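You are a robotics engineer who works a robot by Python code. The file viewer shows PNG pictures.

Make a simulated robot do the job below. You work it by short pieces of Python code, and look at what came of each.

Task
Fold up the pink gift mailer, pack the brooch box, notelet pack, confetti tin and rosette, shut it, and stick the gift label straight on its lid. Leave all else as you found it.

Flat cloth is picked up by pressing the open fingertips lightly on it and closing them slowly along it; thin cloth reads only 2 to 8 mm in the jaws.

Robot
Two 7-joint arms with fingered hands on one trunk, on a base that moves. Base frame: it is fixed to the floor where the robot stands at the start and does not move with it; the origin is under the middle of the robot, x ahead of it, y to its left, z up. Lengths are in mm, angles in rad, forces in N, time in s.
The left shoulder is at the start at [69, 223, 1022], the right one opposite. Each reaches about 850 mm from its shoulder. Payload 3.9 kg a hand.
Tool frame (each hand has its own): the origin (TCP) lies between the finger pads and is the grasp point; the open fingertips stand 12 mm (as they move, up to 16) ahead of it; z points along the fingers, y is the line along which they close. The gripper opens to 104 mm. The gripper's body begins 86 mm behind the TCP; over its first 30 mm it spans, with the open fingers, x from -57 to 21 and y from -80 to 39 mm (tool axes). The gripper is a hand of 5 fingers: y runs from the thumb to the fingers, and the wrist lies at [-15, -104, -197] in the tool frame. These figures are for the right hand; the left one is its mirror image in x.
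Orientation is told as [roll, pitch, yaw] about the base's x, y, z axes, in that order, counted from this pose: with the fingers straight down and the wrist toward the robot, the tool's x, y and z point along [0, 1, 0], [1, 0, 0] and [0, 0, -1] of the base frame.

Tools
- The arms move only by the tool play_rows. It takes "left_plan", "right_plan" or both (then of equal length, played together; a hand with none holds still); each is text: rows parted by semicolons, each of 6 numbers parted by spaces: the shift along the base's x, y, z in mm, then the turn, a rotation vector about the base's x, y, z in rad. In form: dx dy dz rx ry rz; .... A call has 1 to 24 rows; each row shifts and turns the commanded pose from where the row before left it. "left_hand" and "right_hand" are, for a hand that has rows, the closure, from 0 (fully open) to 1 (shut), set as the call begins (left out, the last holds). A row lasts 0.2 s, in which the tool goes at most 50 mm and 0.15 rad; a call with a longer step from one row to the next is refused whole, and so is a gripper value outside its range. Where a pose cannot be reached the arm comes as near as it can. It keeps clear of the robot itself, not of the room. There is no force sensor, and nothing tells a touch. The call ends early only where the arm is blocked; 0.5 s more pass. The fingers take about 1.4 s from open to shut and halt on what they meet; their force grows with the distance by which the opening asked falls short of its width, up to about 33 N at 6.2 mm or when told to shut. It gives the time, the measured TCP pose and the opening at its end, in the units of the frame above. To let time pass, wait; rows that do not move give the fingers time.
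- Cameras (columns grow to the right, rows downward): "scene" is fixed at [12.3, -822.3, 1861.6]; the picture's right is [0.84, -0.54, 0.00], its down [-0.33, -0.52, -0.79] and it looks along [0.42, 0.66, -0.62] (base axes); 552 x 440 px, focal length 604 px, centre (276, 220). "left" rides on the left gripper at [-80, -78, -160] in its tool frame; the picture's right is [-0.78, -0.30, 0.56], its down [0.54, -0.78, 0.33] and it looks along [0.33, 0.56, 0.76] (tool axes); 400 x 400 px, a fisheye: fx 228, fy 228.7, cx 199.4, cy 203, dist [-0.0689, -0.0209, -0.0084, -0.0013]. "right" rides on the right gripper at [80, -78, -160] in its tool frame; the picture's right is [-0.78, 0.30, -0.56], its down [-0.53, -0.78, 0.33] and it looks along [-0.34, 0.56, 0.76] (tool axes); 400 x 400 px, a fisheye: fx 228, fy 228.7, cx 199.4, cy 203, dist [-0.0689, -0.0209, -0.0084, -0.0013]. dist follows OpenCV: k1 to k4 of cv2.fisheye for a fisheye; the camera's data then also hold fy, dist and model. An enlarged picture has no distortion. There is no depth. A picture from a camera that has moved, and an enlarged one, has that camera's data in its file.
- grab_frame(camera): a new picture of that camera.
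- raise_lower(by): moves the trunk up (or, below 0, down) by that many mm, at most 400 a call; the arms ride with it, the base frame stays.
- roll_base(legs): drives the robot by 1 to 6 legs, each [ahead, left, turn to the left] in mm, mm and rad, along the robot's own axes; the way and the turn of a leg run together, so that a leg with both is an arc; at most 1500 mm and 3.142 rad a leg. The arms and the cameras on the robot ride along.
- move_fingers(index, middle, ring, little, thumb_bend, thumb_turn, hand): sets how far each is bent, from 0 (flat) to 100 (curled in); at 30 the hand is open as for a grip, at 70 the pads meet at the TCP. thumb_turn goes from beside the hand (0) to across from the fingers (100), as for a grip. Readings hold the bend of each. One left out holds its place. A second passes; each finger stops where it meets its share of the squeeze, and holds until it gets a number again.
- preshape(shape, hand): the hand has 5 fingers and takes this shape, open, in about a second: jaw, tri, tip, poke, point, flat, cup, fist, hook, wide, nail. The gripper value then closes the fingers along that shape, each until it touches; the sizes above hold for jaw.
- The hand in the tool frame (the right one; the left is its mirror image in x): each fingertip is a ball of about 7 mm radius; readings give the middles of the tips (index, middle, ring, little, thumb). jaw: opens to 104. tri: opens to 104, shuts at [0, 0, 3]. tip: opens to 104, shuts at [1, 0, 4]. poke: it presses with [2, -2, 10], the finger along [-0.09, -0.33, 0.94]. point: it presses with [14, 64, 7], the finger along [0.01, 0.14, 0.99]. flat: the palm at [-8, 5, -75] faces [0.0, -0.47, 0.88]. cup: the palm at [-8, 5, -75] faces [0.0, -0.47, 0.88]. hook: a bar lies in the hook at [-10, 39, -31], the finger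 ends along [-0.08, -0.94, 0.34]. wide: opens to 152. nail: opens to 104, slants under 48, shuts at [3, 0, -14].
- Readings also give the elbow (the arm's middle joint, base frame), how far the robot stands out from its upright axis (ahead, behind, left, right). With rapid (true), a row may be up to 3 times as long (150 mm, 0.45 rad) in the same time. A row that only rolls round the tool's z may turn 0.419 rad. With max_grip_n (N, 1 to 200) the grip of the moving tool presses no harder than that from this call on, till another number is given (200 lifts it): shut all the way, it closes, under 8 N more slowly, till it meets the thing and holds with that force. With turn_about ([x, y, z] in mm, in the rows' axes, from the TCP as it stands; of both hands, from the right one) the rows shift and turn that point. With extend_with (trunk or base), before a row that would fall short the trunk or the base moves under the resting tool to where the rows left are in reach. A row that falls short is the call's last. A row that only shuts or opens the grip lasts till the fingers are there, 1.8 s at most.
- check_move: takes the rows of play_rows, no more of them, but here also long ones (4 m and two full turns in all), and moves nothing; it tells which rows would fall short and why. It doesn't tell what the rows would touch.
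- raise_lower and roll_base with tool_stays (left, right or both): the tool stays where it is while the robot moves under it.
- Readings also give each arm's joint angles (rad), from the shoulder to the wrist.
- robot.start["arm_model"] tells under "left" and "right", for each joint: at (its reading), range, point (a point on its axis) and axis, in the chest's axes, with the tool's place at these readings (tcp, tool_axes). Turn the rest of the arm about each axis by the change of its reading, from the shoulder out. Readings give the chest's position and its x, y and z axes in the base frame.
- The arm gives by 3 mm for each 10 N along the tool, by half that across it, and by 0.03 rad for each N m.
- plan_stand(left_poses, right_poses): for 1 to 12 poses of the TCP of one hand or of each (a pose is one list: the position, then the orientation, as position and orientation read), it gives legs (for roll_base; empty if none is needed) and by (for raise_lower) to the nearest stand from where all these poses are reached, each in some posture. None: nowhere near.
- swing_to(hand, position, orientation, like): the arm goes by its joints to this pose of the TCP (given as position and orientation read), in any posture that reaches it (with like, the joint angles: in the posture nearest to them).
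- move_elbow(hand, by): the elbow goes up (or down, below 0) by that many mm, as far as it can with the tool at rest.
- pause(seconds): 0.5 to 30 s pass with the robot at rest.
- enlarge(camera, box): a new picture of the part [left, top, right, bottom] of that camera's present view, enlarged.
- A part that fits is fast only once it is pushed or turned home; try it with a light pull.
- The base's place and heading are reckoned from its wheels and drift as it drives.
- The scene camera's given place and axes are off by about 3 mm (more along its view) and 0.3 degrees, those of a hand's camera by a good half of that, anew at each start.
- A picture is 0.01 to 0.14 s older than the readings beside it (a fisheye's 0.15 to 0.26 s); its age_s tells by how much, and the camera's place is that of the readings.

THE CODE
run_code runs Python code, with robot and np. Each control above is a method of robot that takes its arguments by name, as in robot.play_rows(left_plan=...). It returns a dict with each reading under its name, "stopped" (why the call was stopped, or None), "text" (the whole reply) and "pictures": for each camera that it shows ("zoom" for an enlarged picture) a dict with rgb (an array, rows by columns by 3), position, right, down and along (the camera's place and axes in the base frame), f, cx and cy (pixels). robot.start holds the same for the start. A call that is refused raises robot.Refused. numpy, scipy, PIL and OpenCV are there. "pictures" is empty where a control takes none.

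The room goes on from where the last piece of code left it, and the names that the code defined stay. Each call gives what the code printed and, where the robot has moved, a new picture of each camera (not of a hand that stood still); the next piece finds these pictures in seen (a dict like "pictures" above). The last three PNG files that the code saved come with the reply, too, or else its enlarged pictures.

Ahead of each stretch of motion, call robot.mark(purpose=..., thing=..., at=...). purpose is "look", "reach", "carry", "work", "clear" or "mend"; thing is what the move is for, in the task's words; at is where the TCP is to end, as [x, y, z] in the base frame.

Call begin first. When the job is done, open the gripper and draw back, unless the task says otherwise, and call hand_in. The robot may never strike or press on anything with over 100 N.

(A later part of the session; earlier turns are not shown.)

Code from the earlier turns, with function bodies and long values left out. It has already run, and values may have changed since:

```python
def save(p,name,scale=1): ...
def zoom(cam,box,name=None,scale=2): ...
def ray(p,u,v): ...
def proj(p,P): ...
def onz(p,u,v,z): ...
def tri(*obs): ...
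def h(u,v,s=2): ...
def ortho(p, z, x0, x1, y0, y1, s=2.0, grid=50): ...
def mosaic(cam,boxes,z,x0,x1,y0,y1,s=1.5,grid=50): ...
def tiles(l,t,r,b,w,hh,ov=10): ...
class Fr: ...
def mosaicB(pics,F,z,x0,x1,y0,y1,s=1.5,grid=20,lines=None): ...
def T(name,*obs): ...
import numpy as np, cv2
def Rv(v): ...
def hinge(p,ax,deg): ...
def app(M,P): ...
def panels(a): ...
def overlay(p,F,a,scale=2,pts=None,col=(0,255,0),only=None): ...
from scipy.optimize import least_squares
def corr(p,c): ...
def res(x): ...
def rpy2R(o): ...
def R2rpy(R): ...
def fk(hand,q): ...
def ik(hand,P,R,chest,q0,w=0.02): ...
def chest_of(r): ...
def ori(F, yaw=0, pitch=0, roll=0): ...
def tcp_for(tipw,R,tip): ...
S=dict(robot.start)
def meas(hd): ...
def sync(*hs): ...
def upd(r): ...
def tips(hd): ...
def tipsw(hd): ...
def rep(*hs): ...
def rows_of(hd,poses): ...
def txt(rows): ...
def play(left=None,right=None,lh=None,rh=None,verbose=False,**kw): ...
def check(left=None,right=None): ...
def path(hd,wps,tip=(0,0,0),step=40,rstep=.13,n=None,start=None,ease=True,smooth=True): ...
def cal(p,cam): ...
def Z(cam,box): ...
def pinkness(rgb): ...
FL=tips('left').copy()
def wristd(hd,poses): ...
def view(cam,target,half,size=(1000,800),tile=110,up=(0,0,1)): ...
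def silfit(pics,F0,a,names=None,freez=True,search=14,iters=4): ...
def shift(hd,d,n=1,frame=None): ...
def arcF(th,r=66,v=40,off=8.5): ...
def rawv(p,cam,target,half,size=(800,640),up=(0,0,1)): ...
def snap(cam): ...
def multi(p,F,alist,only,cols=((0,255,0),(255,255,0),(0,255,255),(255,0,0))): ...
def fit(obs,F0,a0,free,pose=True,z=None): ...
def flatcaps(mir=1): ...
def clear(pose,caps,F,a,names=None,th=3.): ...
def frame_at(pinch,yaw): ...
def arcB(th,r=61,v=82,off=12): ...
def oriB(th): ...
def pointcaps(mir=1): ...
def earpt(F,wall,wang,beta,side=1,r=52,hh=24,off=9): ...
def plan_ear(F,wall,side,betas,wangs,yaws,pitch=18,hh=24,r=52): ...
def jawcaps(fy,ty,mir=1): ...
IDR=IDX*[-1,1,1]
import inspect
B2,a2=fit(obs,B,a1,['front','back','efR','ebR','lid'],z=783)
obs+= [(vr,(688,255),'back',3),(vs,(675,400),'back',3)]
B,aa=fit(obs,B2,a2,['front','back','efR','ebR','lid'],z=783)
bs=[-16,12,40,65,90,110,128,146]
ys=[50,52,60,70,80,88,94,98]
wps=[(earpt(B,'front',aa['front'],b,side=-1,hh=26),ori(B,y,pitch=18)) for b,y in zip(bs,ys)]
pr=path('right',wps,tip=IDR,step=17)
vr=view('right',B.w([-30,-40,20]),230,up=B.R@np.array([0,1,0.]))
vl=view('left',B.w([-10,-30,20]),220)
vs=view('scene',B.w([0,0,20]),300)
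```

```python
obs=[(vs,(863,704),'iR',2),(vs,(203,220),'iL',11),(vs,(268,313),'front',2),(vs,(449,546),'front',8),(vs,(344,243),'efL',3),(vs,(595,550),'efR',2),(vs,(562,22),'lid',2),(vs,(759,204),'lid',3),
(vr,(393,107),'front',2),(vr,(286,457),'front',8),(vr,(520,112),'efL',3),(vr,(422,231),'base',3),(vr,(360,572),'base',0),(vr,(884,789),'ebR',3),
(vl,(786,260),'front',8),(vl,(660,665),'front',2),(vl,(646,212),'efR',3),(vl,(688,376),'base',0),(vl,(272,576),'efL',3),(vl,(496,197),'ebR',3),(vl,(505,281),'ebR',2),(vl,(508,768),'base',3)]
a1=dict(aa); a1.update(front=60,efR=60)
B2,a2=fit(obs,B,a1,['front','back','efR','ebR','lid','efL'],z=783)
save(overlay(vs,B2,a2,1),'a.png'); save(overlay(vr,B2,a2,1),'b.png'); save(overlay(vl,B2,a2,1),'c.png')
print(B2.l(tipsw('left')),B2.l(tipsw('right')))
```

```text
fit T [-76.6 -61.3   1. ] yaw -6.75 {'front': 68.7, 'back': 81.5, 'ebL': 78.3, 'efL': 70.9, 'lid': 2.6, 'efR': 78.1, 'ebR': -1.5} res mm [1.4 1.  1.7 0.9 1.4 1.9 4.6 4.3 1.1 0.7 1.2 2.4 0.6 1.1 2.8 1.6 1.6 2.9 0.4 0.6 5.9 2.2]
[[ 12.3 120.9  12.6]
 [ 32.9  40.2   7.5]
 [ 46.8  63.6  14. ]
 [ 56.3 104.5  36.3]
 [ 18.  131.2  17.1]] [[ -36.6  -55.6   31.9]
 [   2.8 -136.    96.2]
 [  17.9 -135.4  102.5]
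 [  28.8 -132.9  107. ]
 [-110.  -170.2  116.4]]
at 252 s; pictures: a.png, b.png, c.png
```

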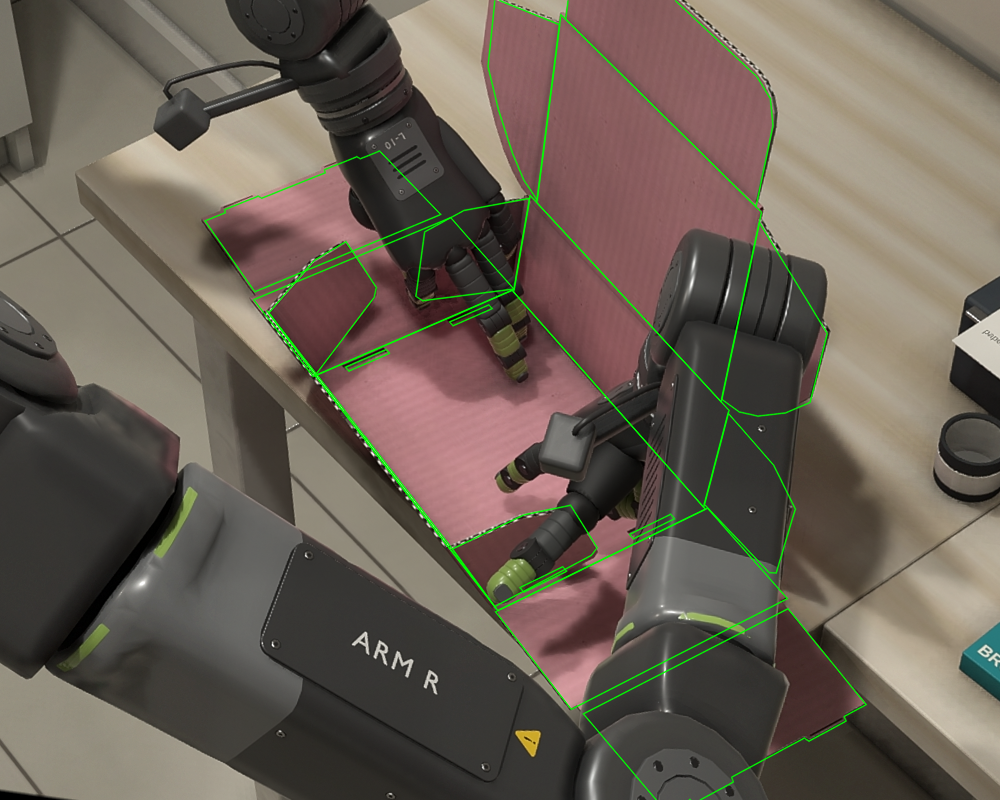

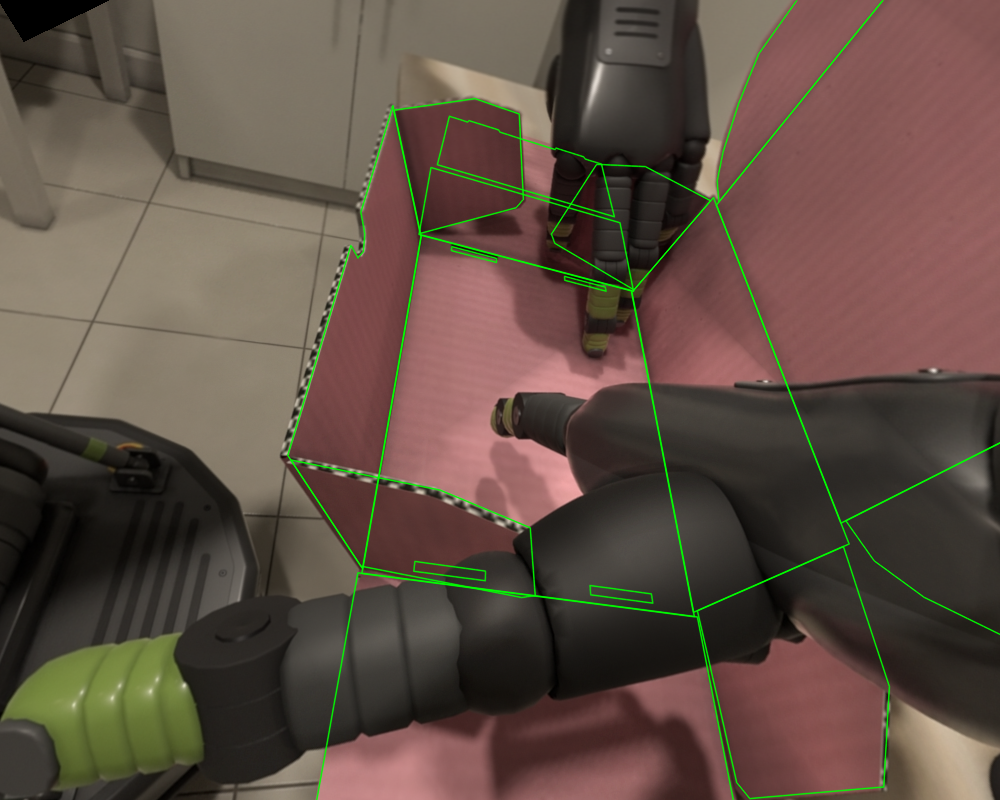

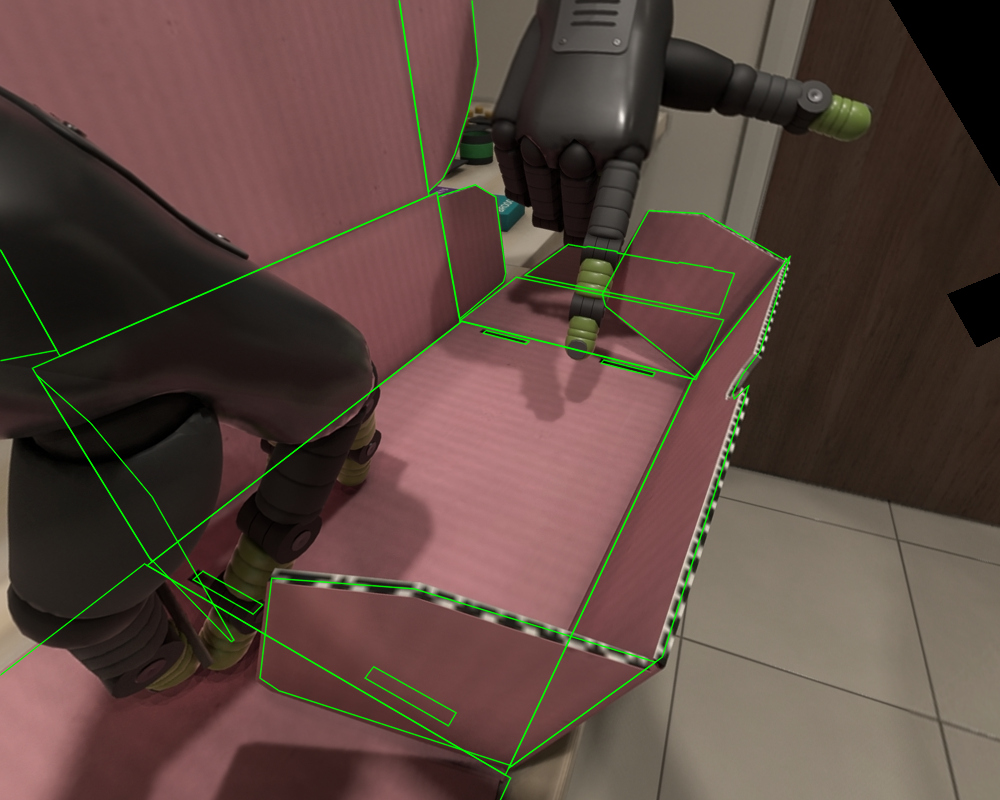

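```python
B,aa=B2,a2
print(clear(meas('right'),pointcaps(-1),B,aa))
P,R=meas('right'); print(B.l(P+R@np.array([8,25,-64.])), np.round(panels(aa)['efR']))
vl=view('left',B.w([-25,-110,60]),70)
vr=view('right',B.w([-30,-115,70]),70,up=B.R@np.array([0,1,0.]))
vl2=view('left',B.w([20,110,15]),70)
save(vl,'a.png'); save(vr,'b.png'); save(vl2,'c.png')
```

```text
{'base': (25, 2), 'front': (28, 0), 'back': (42, 7), 'lid': (43, 7), 'tuck': (73, 11), 'efL': (157, 2), 'ebL': (168, 2), 'wL': (186, 2), 'sL': (155, 2), 'iL': (239, 2), 'efR': (1, 0), 'ebR': (41, 7), 'wR': (42, 10), 'sR': (40, 3), 'iR': (67, 4), 'table': 29}
[ -19.5 -106.9   92.7] [[ -72. -106.    2.]
 [ -16. -118.   25.]
 [ -13. -119.   31.]
 [ -32. -119.   80.]
 [ -59. -115.   83.]
 [ -99. -106.   71.]]
at 252 s; pictures: a.png, b.png, c.png
```

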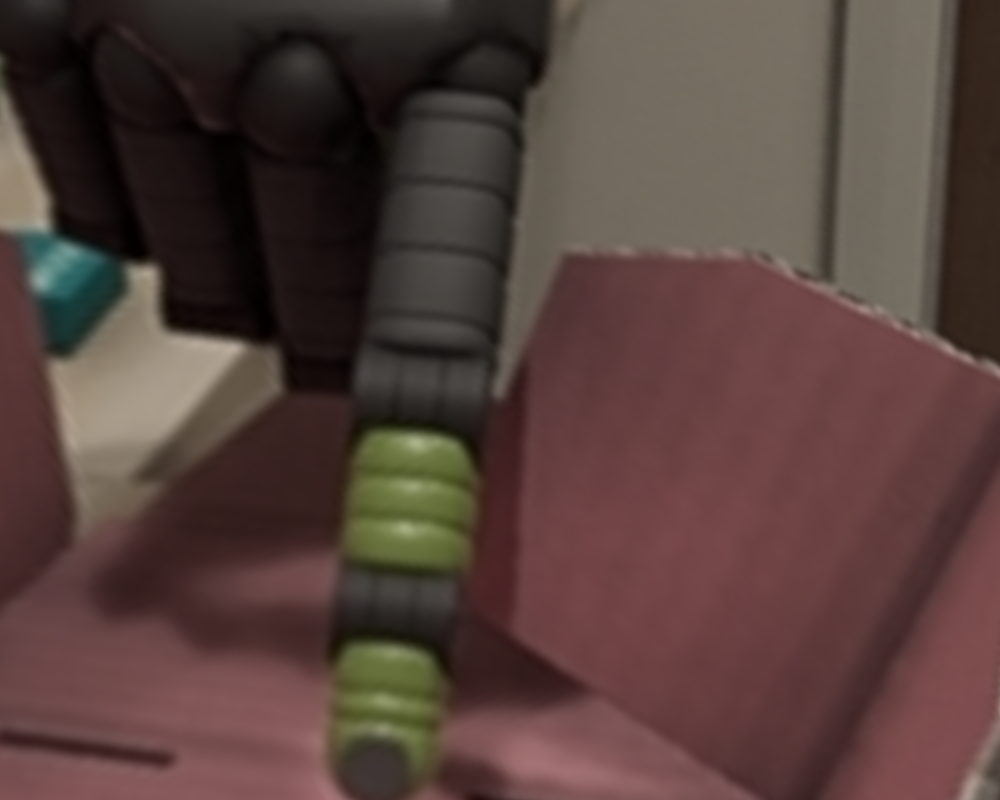

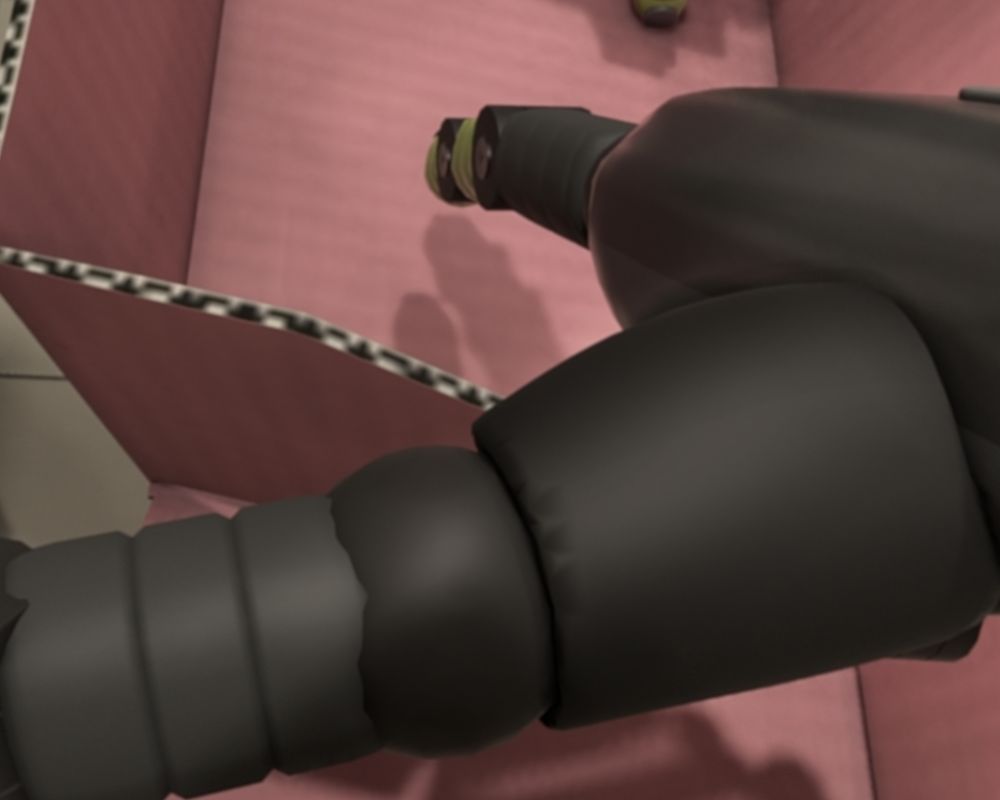

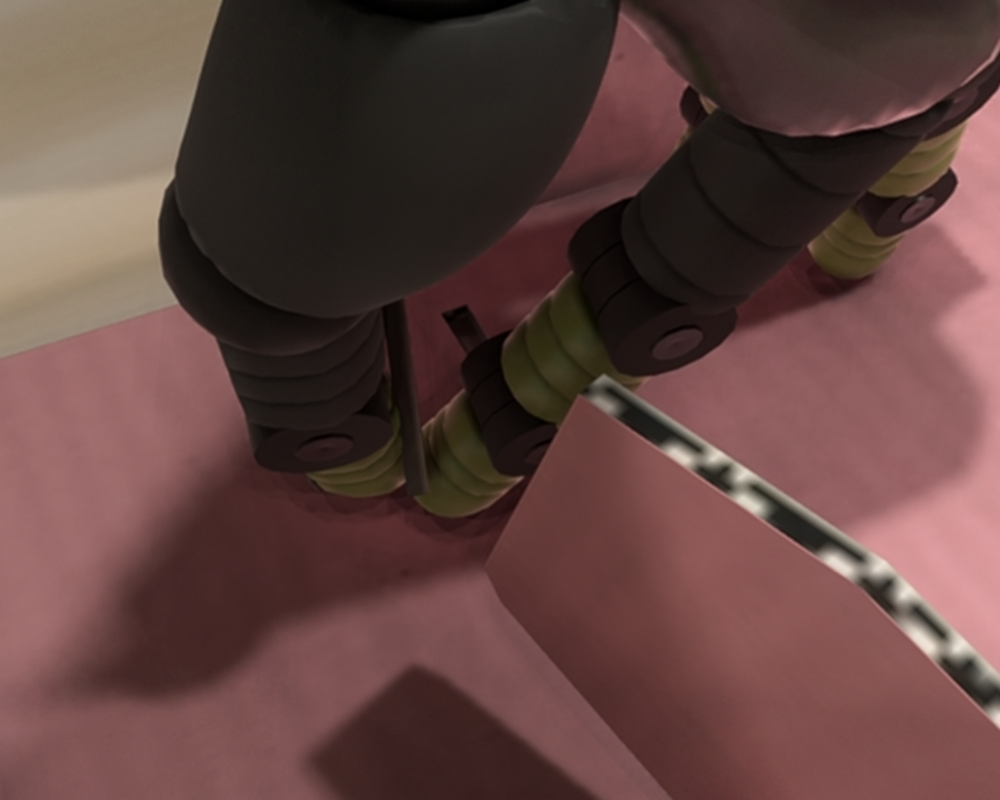

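```python
print(tips('right'))
def caps_of(C,mir=1):
    P=[];r=[]
    for a,b,r0,r1 in C:
        for t in np.linspace(0,1,7): P.append(np.array(a)*(1-t)+np.array(b)*t); r.append(r0*(1-t)+r1*t)
    return np.array(P)*[mir,1,1],np.array(r)
def pointR():
    C=[(tuple(tips('right')[4]),(60,-32,-85),9,12),((60,-32,-85),(15,-33,-95),15,18),((12,96,-24),(8,25,-64),7,11)]
    for x0,x1,dz in ((-10,-9,0),(-27,-24,-4),(-43,-38,-12)):
        C+=[((x0,28,-62+dz),(x1,5,-20+dz),11,9),((x1,5,-20+dz),(x1,-21,-35+dz),9,8)]
    C+=[((5,20,-70),(0,-45,-125),16,26),((-38,15,-72),(-28,-45,-125),15,26),((-15,-60,-140),(-15,-104,-197),38,45),((80,-78,-160),(80,-78,-161),24,24)]
    return caps_of(C)
aa['back']=83; aa['lid']=0
bs=[-16,12,40,65,90,110,122,132]; ys=[108,104,98,92,86,82,79,76]; hs=[34,32,30,28,26,24,24,24]
w0=[(B.w([-5,-75,36]),ori(B,98,pitch=18)),(B.w([15,-140,42]),ori(B,98,pitch=18)),(B.w([45,-200,42]),ori(B,104,pitch=18)),(B.w([92,-195,38]),ori(B,108,pitch=18))]
wps=[(earpt(B,'back',aa['back'],b,side=-1,hh=h,r=50),ori(B,y,pitch=18)) for b,y,h in zip(bs,ys,hs)]
print(B.l(np.array([w[0] for w in wps])))
p1=path('right',w0+wps[:1],tip=IDR,step=32); p2=path('right',wps[1:],tip=IDR,step=17,start=p1[-1])
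print(len(p1),len(p2),wristd('right',p1+p2))
nm=['front','back','lid','efR','ebR','wR','sR','iR','base','tuck']
for p in p1: print(B.l(p[0]+p[1]@IDR).round(),{k:v for k,v in clear(p,pointR(),B,aa,nm).items() if k!='table' and v[0]<20})
for (p,R),b in zip(wps,bs):
    a=dict(aa); a['ebR']=b
    print(b,{k:v for k,v in clear((tcp_for(p,R,IDR),R),pointR(),B,a,nm).items() if k!='table' and v[0]<25})
check(right=p1+p2)
```

```text
[[ 17.9  94.  -22. ]
 [ -9.9  -6.6 -57.6]
 [-25.   -9.9 -63. ]
 [-36.2 -10.4 -67.5]
 [106.5 -29.5 -72.5]]
[[  97.9 -151.3   31. ]
 [  73.8 -156.5   32. ]
 [  50.1 -149.8   32.9]
 [  33.7 -135.    32.9]
 [  25.  -114.7   31.9]
 [  24.7  -97.1   29.9]
 [  27.6  -86.8   29.6]
 [  31.6  -78.9   29.1]]
10 9 [448, 462, 470, 479, 499, 522, 553, 581, 582, 582, 572, 552, 529, 506, 485, 467, 457, 450, 447]
[-19. -62.  33.] {'efR': (14, 2)}
[ -1. -82.  37.] {'ebR': (12, 7), 'wR': (11, 10)}
[   7. -109.   40.] {'efR': (16, 2), 'ebR': (14, 7), 'wR': (5, 7)}
[  15. -139.   42.] {'wR': (16, 7)}
[  25. -171.   42.] {}
[  38. -197.   42.] {}
[  67. -201.   41.] {}
[  92. -195.   38.] {'ebR': (17, 2)}
[  96. -170.   34.] {'ebR': (9, 2)}
[  98. -151.   31.] {'ebR': (12, 2)}
-16 {'ebR': (-2, 2)}
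12 {'ebR': (0, 2), 'sR': (24, 2)}
40 {'ebR': (0, 2)}
65 {'ebR': (0, 2), 'wR': (21, 7)}
90 {'ebR': (0, 2), 'wR': (11, 7), 'sR': (24, 2)}
110 {'base': (22, 2), 'ebR': (0, 2), 'wR': (6, 7), 'sR': (24, 2)}
122 {'base': (22, 2), 'ebR': (0, 2), 'wR': (2, 7)}
132 {'base': (21, 2), 'ebR': (0, 2), 'wR': (-1, 7)}
every row is in reach
right fingertips at the last pose, as now bent (base frame): [[441.0, -8.0, 814.0], [453.0, -98.0, 877.0], [467.0, -101.0, 883.0], [478.0, -101.0, 887.0], [334.0, -104.0, 896.0]]
at 252 s; pictures: scene
```

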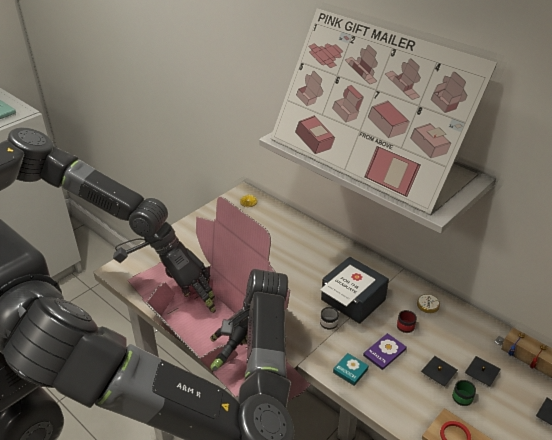

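```python
for b,h in ((65,28),(90,26),(110,24),(132,24)):
    for pt in (12,18,24):
      out=[]
      for y in (58,64,70,76,82,88):
        R=ori(B,y,pitch=pt); p=earpt(B,'back',aa['back'],b,side=-1,hh=h,r=50); a=dict(aa); a['ebR']=b
        c=clear((tcp_for(p,R,IDR),R),pointR(),B,a,nm); out.append((y,c['wR'][0],c['efR'][0],c['ebR'][0]))
      print(b,pt,out)
```

```text
65 12 [(58, 58, 41, 0), (64, 53, 41, 0), (70, 47, 41, 0), (76, 42, 41, 0), (82, 37, 41, 0), (88, 33, 41, 0)]
65 18 [(58, 50, 41, 0), (64, 44, 41, 0), (70, 39, 41, 0), (76, 34, 41, 0), (82, 29, 41, 0), (88, 24, 41, 0)]
65 24 [(58, 41, 41, 0), (64, 35, 41, 0), (70, 30, 41, 0), (76, 25, 41, 0), (82, 20, 41, 0), (88, 15, 41, 0)]
90 12 [(58, 50, 26, 0), (64, 44, 27, 0), (70, 37, 28, 0), (76, 30, 29, 0), (82, 24, 30, 0), (88, 18, 30, 0)]
90 18 [(58, 42, 27, 0), (64, 35, 27, 0), (70, 29, 28, 0), (76, 22, 29, 0), (82, 16, 30, 0), (88, 9, 30, 0)]
90 24 [(58, 34, 27, 0), (64, 27, 28, 0), (70, 21, 29, 0), (76, 14, 30, 0), (82, 8, 30, 0), (88, 1, 30, 0)]
110 12 [(58, 41, 21, 0), (64, 34, 24, 0), (70, 27, 26, 0), (76, 20, 28, 0), (82, 13, 30, 0), (88, 7, 32, 0)]
110 18 [(58, 34, 23, 0), (64, 27, 26, 0), (70, 20, 28, 0), (76, 13, 30, 0), (82, 6, 31, 0), (88, -1, 32, 0)]
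110 24 [(58, 27, 26, 0), (64, 20, 28, 0), (70, 13, 30, 0), (76, 6, 31, 0), (82, 0, 32, 0), (88, -6, 33, 0)]
132 12 [(58, 28, 23, 0), (64, 21, 28, 0), (70, 13, 32, 0), (76, 6, 36, 0), (82, -1, 39, 0), (88, -6, 42, 0)]
132 18 [(58, 22, 27, 0), (64, 14, 31, 0), (70, 7, 35, 0), (76, -1, 39, 0), (82, -8, 41, 0), (88, -12, 44, 0)]
132 24 [(58, 16, 31, 0), (64, 9, 35, 0), (70, 3, 39, 0), (76, -3, 42, 0), (82, -8, 44, 0), (88, -12, 46, 0)]
at 252 s; pictures: none, as the robot has not moved
```

```python
w0=[(B.w([-12,-78,36]),ori(B,92,pitch=16)),(B.w([12,-140,42]),ori(B,90,pitch=16)),(B.w([45,-200,42]),ori(B,100,pitch=17)),(B.w([94,-195,38]),ori(B,107,pitch=18)),(B.w([102,-155,32]),ori(B,108,pitch=18))]
p1=path('right',w0,tip=IDR,step=34)
for p in p1: print(B.l(p[0]+p[1]@IDR).round(),{k:v for k,v in clear(p,pointR(),B,aa,nm).items() if k!='table' and v[0]<20})
robot.mark(purpose='reach',thing='back right ear of the pink gift mailer',at=p1[-1][0].round().tolist())
r=play(right=p1); rep()
vs=view('scene',B.w([0,0,20]),300); vl=view('left',B.w([10,-60,20]),200); vr=view('right',B.w([30,-90,30]),170)
save(overlay(vs,B,aa,1),'a.png'); save(overlay(vl,B,aa,1),'b.png'); save(overlay(vr,B,aa,1),'c.png')
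```

```text
[-22. -65.  34.] {'efR': (8, 2)}
[ -6. -91.  38.] {'efR': (11, 2)}
[   5. -122.   41.] {'efR': (12, 2)}
[  17. -153.   42.] {}
[  31. -188.   42.] {}
[  54. -201.   42.] {}
[  91. -197.   39.] {'ebR': (19, 2)}
[  99. -175.   35.] {'ebR': (12, 2)}
[ 102. -155.   32.] {'ebR': (16, 2)}
left TCP(T) [-45.3  56.5  18.1] err [-2.2 -2.6  2.9] rot mrad [-13.    3.5  -5. ] gap 0.0 q [1.33, 0.53, -1.86, 1.61, 1.37, -0.65, -0.62] elbow [-201.8  372.7  354.2]
    tips(T) [[-50.1, 56.8, 13.5], [-38.6, -23.6, 8.4], [-22.5, -4.0, 14.9], [-8.3, 35.5, 37.2], [-43.2, 66.4, 18.0]] bend [71.0, 17.0, 30.0, 67.0, 67.0, 100.0]
right TCP(T) [  38.5 -321.9   40.5] err [ 1.5 -0.6  0.2] rot mrad [ 3.8 -8.  -6.5] gap 149.7 q [0.99, 0.59, -0.86, 0.91, 1.31, -1.53, -1.61] elbow [-245.1 -389.9  288.4]
    tips(T) [[9.1, -226.3, 34.9], [45.6, -309.0, 97.4], [60.6, -307.6, 103.7], [71.4, -304.6, 108.2], [-65.6, -347.9, 117.6]] bend [1.0, 100.0, 100.0, 100.0, 34.0, 6.0]
at 254 s; pictures: scene, right, a.png, b.png, c.png
```

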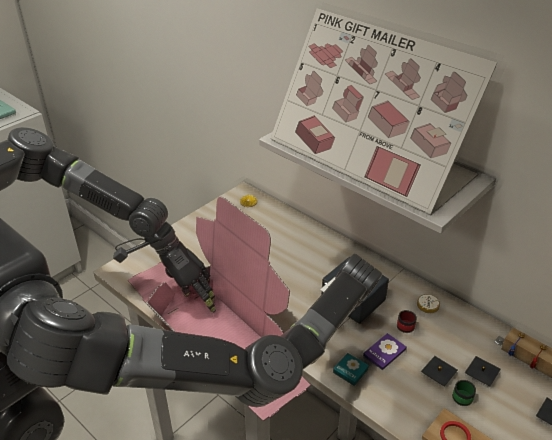

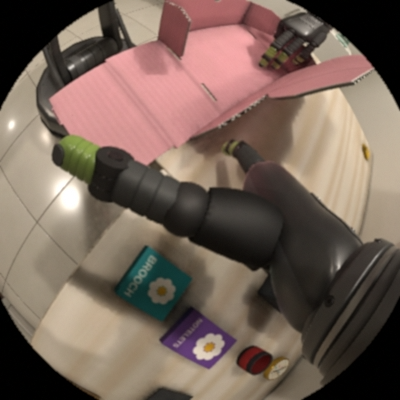

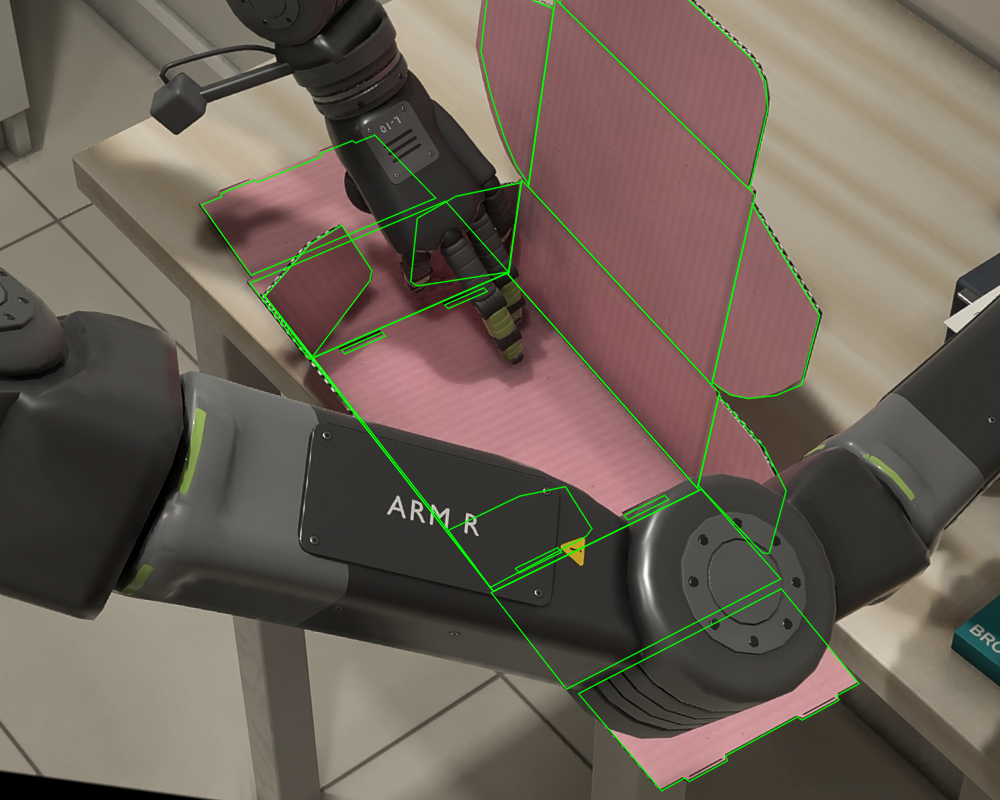

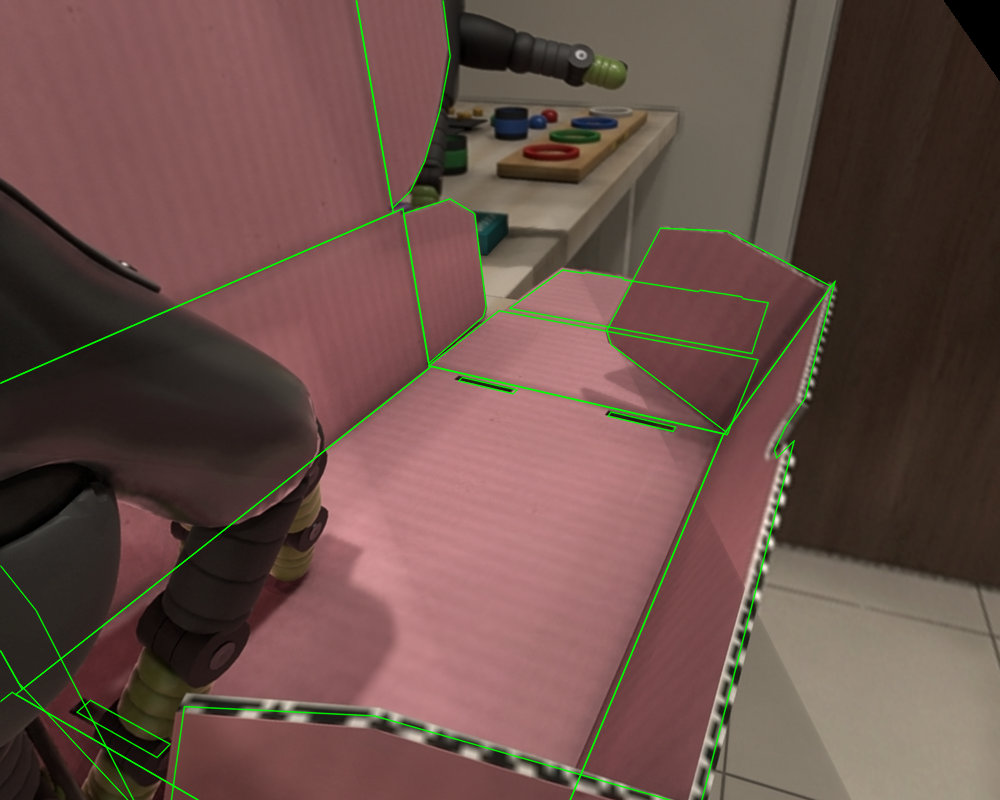

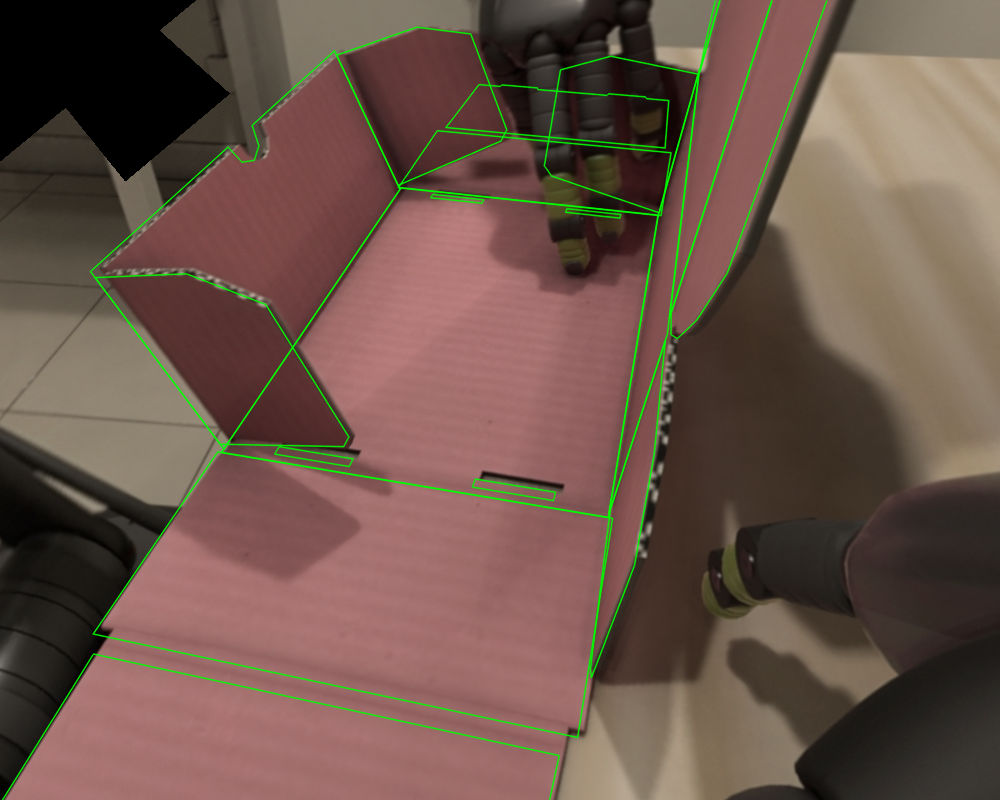

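```python
bs=[-8,14,40,65,90,110,122,133]; ys=[106,102,94,85,75,68,64,60]; hs=[33,32,30,28,26,24,24,24]
wps=[(earpt(B,'back',aa['back'],b,side=-1,hh=h,r=49)+B.R@[1,2,0],ori(B,y,pitch=17)) for b,y,h in zip(bs,ys,hs)]
p2=path('right',wps,tip=IDR,step=16); print(len(p2))
robot.mark(purpose='work',thing='back right ear of the pink gift mailer',at=p2[-1][0].round().tolist())
r=play(right=p2); rep()
a=dict(aa); a['ebR']=133
vs=view('scene',B.w([0,0,20]),300); vl=view('left',B.w([10,-40,20]),200); vr=view('right',B.w([0,-40,30]),200)
save(overlay(vs,B,a,1),'a.png'); save(overlay(vl,B,a,1),'b.png'); save(overlay(vr,B,a,1),'c.png')
```

```text
10
left TCP(T) [-45.4  57.   18.5] err [-2.3 -2.1  3.3] rot mrad [-11.2   0.5  -6.5] gap 0.0 q [1.33, 0.53, -1.86, 1.6, 1.38, -0.65, -0.62] elbow [-205.3  372.2  352.5]
    tips(T) [[-50.2, 57.3, 13.9], [-38.4, -23.2, 8.3], [-22.7, -3.6, 15.3], [-8.5, 35.8, 37.7], [-43.3, 66.8, 18.4]] bend [71.0, 17.0, 30.0, 67.0, 67.0, 100.0]
right TCP(T) [-100.1 -228.9   35.3] err [ 1.6 -1.5 -0.2] rot mrad [-5.  -9.4 -2.3] gap 147.6 q [0.56, 0.85, -0.79, 1.86, 1.02, -1.3, -0.21] elbow [-354.2 -455.9  246.8]
    tips(T) [[-51.7, -131.4, 36.3], [-86.4, -226.1, 92.4], [-75.3, -236.4, 98.7], [-65.9, -242.4, 103.3], [-190.2, -170.2, 112.1]] bend [0.0, 100.0, 100.0, 100.0, 34.0, 6.0]
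at 257 s; pictures: scene, right, a.png, b.png, c.png
```

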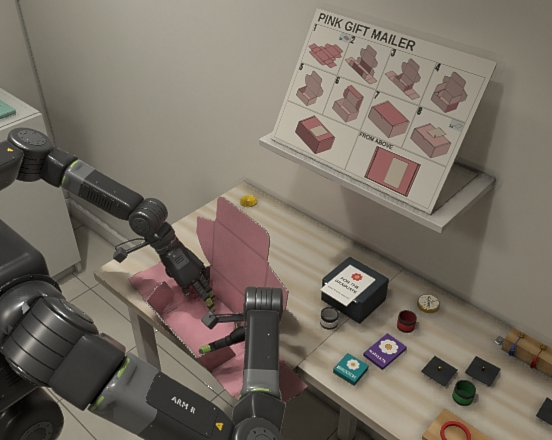

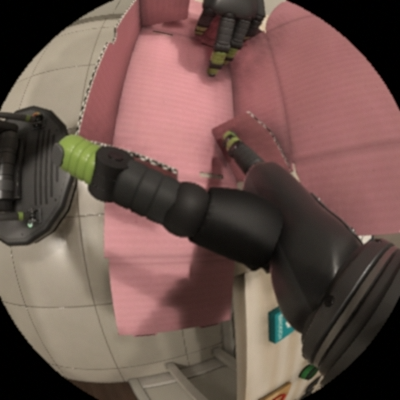

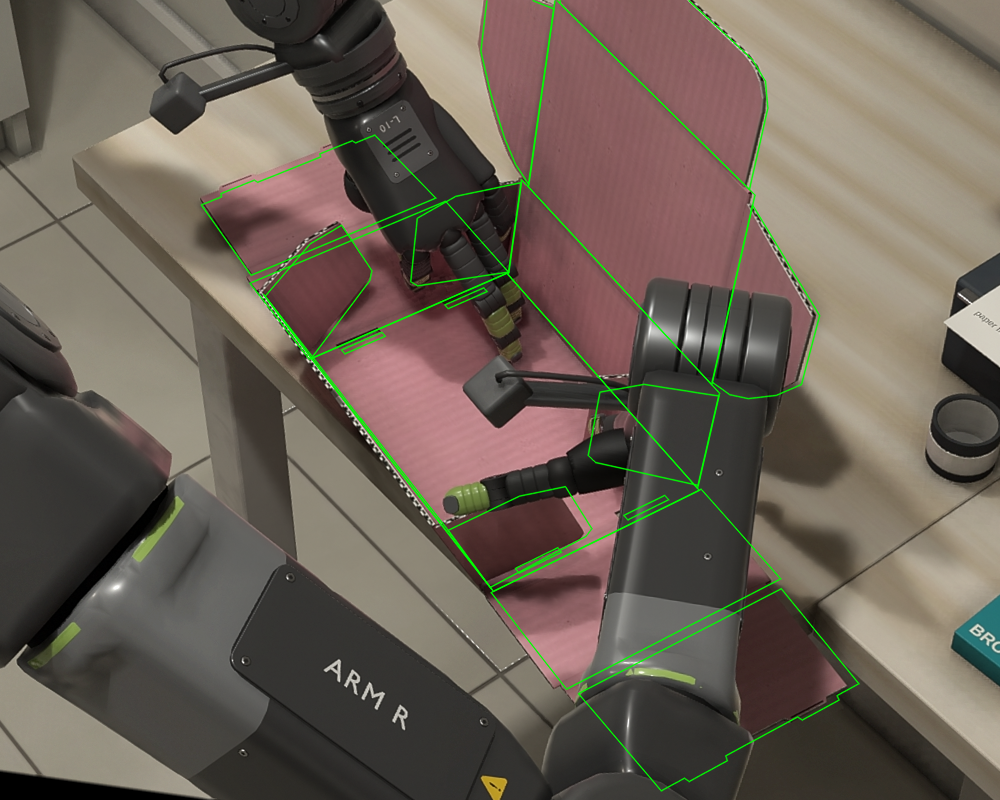

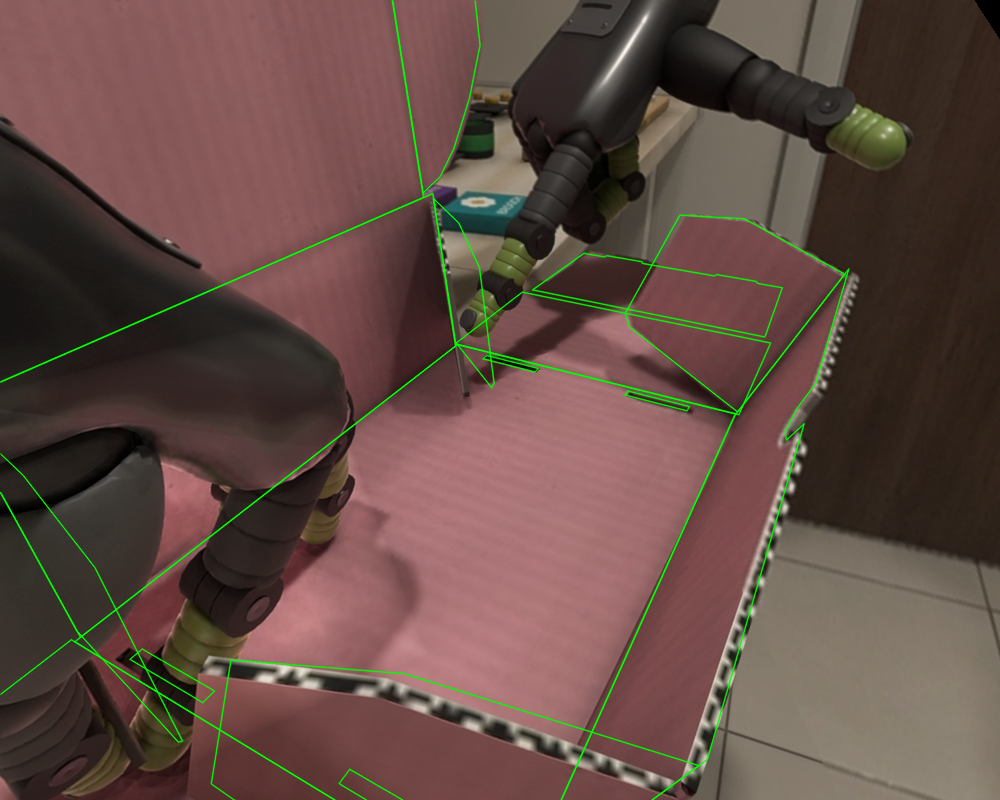

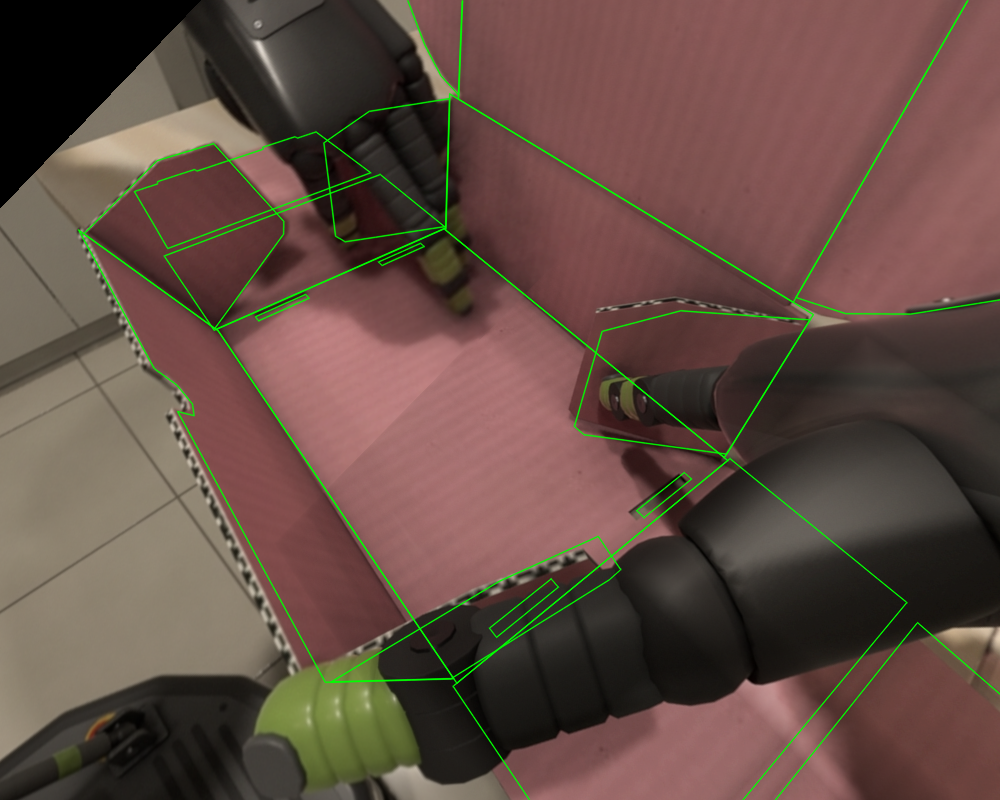

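```python
obs=[(vs,(848,684),'iR',2),(vs,(201,203),'iL',11),(vs,(259,292),'front',2),(vs,(441,524),'front',8),(vs,(339,223),'efL',3),(vs,(584,533),'efR',2),(vs,(750,187),'lid',3),
(vr,(80,233),'front',2),(vr,(214,143),'efL',3),(vr,(216,329),'base',3),(vr,(598,311),'ebR',3),(vr,(570,410),'ebR',2),(vr,(587,553),'efR',3),
(vl,(855,274),'front',8),(vl,(692,783),'front',2),(vl,(680,215),'efR',3),(vl,(738,412),'base',0),(vl,(208,662),'efL',3),(vl,(465,395),'ebR',2)]
a1=dict(aa); a1.update(ebR=140)
B,aa=fit(obs,B,a1,['front','back','efR','ebR','lid','efL'],z=783)
# thumb model (right hand)
from scipy.interpolate import interp1d
TAX=np.array([0.108,0.875,0.472]); TAX/=np.linalg.norm(TAX)
T100=interp1d([13,30,50,70],np.array([[0,-85,-13],[0,-60,2],[0,-34,7],[0,-8,3.]]),axis=0,kind='quadratic',fill_value='extrapolate')
dat=[(63,32,(56.9,-56.9,-10.7)),(15,32,(102.1,-36,-59.8)),(6,33.5,(106.5,-29.5,-72.5))]
def thumb_(x,turn,bend):
    ax=np.array([x[0],x[1],x[2]]); ax/=np.linalg.norm(ax); c=np.array([x[3],x[4],x[5]])
    return c+Rv(ax*np.radians((100-turn)*x[6]))@(T100(bend)-c)
s=least_squares(lambda x:np.r_[np.concatenate([thumb_(x,t,b)-np.array(p) for t,b,p in dat]),(x-np.r_[TAX,3,-8,-89,.9])*[10,10,10,.05,.05,.05,5]],np.r_[TAX,3,-8,-89,.9]); TX=s.x; print(TX,np.round(s.fun[:9],1),TX[6])
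thumb=lambda turn,bend:thumb_(TX,turn,bend)
for t in (25,32,45,60,75,100): print(t,thumb(t,70),thumb(t,50))
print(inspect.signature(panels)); pn=panels(dict(sR=90,iR=90)); print(pn['sR'],pn['iR'][[0,1,2,11]]); pn=panels(dict(sR=90,iR=180)); print(pn['iR'][[0,1,2,11]]);print(FL)
```

```text
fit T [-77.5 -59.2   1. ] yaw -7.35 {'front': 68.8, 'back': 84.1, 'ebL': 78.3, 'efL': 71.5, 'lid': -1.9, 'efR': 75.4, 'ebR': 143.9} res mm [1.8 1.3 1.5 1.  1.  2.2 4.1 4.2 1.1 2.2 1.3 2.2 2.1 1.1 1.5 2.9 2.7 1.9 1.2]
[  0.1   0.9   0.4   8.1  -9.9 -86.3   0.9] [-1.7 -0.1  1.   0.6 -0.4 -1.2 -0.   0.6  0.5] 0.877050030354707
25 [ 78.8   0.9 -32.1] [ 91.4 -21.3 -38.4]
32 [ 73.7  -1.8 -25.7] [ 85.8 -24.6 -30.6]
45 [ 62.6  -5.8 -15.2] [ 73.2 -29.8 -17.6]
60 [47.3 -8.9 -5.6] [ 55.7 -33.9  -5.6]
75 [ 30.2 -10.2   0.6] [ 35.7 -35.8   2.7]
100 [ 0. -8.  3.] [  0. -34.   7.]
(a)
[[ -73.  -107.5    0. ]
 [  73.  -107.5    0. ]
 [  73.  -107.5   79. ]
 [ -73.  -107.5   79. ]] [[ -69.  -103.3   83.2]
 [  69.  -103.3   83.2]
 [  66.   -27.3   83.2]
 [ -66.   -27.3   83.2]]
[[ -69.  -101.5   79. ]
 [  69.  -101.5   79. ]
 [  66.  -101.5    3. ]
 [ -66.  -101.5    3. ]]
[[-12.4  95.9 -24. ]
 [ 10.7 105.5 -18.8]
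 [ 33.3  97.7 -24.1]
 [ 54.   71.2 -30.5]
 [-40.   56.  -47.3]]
at 257 s; pictures: none, as the robot has not moved
```

```python
MID=np.array([-10.7,105.5,-18.8])
def sidept(F,th,ph,d,u,side=-1,off=10):
    k='iR' if side<0 else 'iL'; Q=panels({('sR' if side<0 else 'sL'):th,k:ph})[k]
    c=(Q[0]+Q[1])/2; e=(Q[2]+Q[11])/2-c; e/=np.linalg.norm(e); n=np.array([0,-side*(-e[2]),-side*e[1]])  # outer face
    n=np.array([0,side*e[2],-side*e[1]])
    return F.w(c+e*d+n*off+[u,0,0])
def handR(turn,bend,mir=1):
    tp=thumb(turn,bend); a=np.radians((100-turn)*TX[6]); ax=TX[:3]/np.linalg.norm(TX[:3]); c=TX[3:6]
    rot=lambda p:c+Rv(ax*a)@(np.array(p,float)-c)
    ty=T100(bend)[1]; mid=rot((0,ty*.55-24,-50))
    C=[(tuple(tp),tuple(mid),9,13),(tuple(mid),(0,-33,-88),15,16),((12,96,-24),(8,25,-64),7,11),((-11,105,-19),(-10,28,-62),7,11),((-33,98,-24),(-28,25,-64),7,11),((-54,71,-31),(-44,18,-68),7,10),
       ((5,20,-70),(0,-45,-125),16,26),((-38,15,-72),(-28,-45,-125),15,26),((-15,-60,-140),(-15,-104,-197),38,45),((80,-78,-160),(80,-78,-161),24,24)]
    return caps_of(C,mir)
aa['ebR']=78
wA=[(earpt(B,'back',84,105,side=-1,hh=26,r=49),ori(B,63,pitch=16)),(earpt(B,'back',84,66,side=-1,hh=30,r=50),ori(B,68,pitch=13)),(B.w([26,-185,50]),ori(B,70,pitch=6)),(B.w([-5,-240,62]),ori(B,70,pitch=0))]
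pA=path('right',wA,tip=IDR,step=30)
for p in pA: print(B.l(p[0]+p[1]@IDR).round(),{k:v for k,v in clear(p,pointR(),B,aa,nm).items() if k!='table' and v[0]<20})
wB=[(B.w([-10,-285,35]),ori(B,70,pitch=-8)),(B.w([-24,-294,-6]),ori(B,72,pitch=-15)),(B.w([-24,-275,-16]),ori(B,74,pitch=-18)),(B.w([-24,-250,-16]),ori(B,75,pitch=-18))]
pB=path('right',wB,tip=MID,step=25,start=pA[-1])
for p in pB: print(B.l(p[0]+p[1]@MID).round(),{k:v for k,v in clear(p,handR(32,70),B,aa,nm).items() if k!='table' and v[0]<20})
seq=[(8,8,58,76,-19),(22,16,57,78,-21),(45,23,54,82,-24),(70,28,50,86,-28),(88,36,48,90,-32),(91,55,50,90,-36)]
wC=[(sidept(B,th,ph,d,-28),ori(B,y,pitch=pt)) for th,ph,d,y,pt in seq]
print(B.l(np.array([w[0] for w in wC])))
for (th,ph,*_),(p,R) in zip(seq,wC):
    a=dict(aa); a.update(sR=th,iR=ph); print(th,{k:v for k,v in clear((tcp_for(p,R,MID),R),handR(32,70),B,a,nm).items() if k!='table' and v[0]<25})
pC=path('right',wC,tip=MID,step=22,start=pB[-1])
print(len(pA),len(pB),len(pC),wristd('right',pA+pB+pC))
r=check(right=pA+pB+pC)
```

```text
[ 28. -92.  30.] {'ebR': (-9, 2)}
[  30. -120.   33.] {'ebR': (-5, 2)}
[  31. -148.   37.] {}
[  27. -176.   47.] {}
[  21. -203.   54.] {}
[   5. -228.   60.] {}
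[  -5. -240.   62.] {}
[  13. -250.   56.] {}
[   2. -270.   49.] {}
[  -8. -283.   38.] {}
[ -16. -290.   22.] {}
[ -23. -294.   -1.] {'iR': (15, 3)}
[ -24. -283.  -14.] {'iR': (10, 3)}
[ -24. -261.  -16.] {'iR': (4, 2)}
[ -24. -250.  -16.] {'iR': (2, 2)}
[[ -28.  -250.1   18.6]
 [ -28.  -237.    59.8]
 [ -28.  -196.2  107.2]
 [ -28.  -138.1  131.1]
 [ -28.   -90.1  130.1]
 [ -28.   -67.4  120.5]]
8 {'iR': (1, 2)}
22 {'iR': (2, 3)}
45 {'iR': (2, 3)}
70 {'iR': (2, 3)}
88 {'iR': (2, 3)}
91 {'efR': (22, 2), 'sR': (23, 5), 'iR': (2, 3)}
7 8 14 [408, 420, 432, 439, 446, 446, 447, 452, 466, 481, 501, 526, 543, 539, 534, 529, 518, 510, 500, 492, 482, 474, 468, 462, 459, 462, 466, 473, 479]
every row is in reach
right fingertips at the last pose, as now bent (base frame): [[346.0, -21.0, 914.0], [391.0, -118.0, 870.0], [407.0, -122.0, 872.0], [418.0, -123.0, 875.0], [279.0, -160.0, 867.0]]
at 257 s; pictures: scene
```

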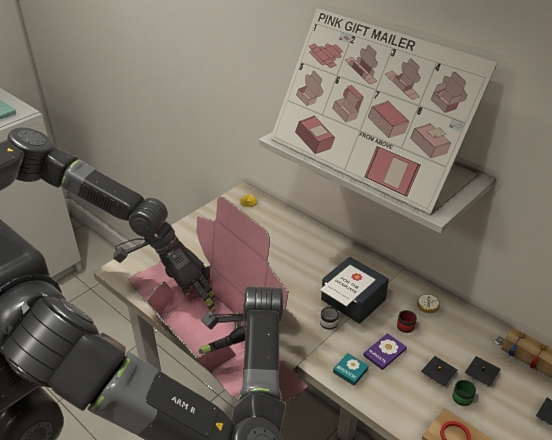

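```python
robot.mark(purpose='reach',thing='right side flap of the pink gift mailer',at=pB[-1][0].round().tolist())
r=play(right=pA)
r=upd(robot.move_fingers(index=0,middle=0,ring=0,little=0,thumb_bend=70,thumb_turn=32,hand='right')); print(S['right_bend'])
r=play(right=pB[:5]); print(S['right_bend'],tips('right'))
if max(S['right_bend'][:4])<8: r=play(right=pB[5:])
rep()
vs=view('scene',B.w([0,-40,20]),320); vl=view('left',B.w([0,-60,20]),200); vr=view('right',B.w([0,-120,10]),200)
save(overlay(vs,B,aa,1),'a.png'); save(overlay(vl,B,aa,1),'b.png'); save(overlay(vr,B,aa,1),'c.png')
```

```text
[0.0, 76.0, 78.0, 79.0, 79.0, 37.0]
[0.0, 22.0, 25.0, 30.0, 73.0, 28.0] [[ 11.6  97.4 -25. ]
 [-10.9  72.9  -7.1]
 [-29.3  68.2 -12.1]
 [-48.3  58.6 -26.5]
 [ 75.3  -0.9 -27.1]]
left TCP(T) [-45.5  56.8  18.5] err [-2.4 -2.3  3.3] rot mrad [-11.2   0.4  -4.5] gap 0.0 q [1.32, 0.53, -1.86, 1.6, 1.38, -0.64, -0.62] elbow [-203.5  376.   352.7]
    tips(T) [[-50.3, 57.1, 13.9], [-38.4, -23.4, 8.3], [-22.7, -3.7, 15.3], [-8.6, 35.7, 37.7], [-43.5, 66.7, 18.4]] bend [71.0, 18.0, 30.0, 67.0, 67.0, 100.0]
right TCP(T) [-190.1 -433.   -42.3] err [-0.6 -1.8  0.9] rot mrad [ -0.9  -6.3 -10.3] gap 101.7 q [-0.15, 1.17, -0.36, 1.31, 2.36, -0.97, -1.9] elbow [-485.6 -521.9  293.8]
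    tips(T) [[-161.6, -348.4, 5.4], [-149.9, -375.9, -17.7], [-136.0, -389.2, -13.9], [-124.7, -409.0, -2.1], [-261.0, -406.3, -16.7]] bend [0.0, 22.0, 25.0, 30.0, 73.0, 28.0]
at 262 s; pictures: scene, right, a.png, b.png, c.png
```

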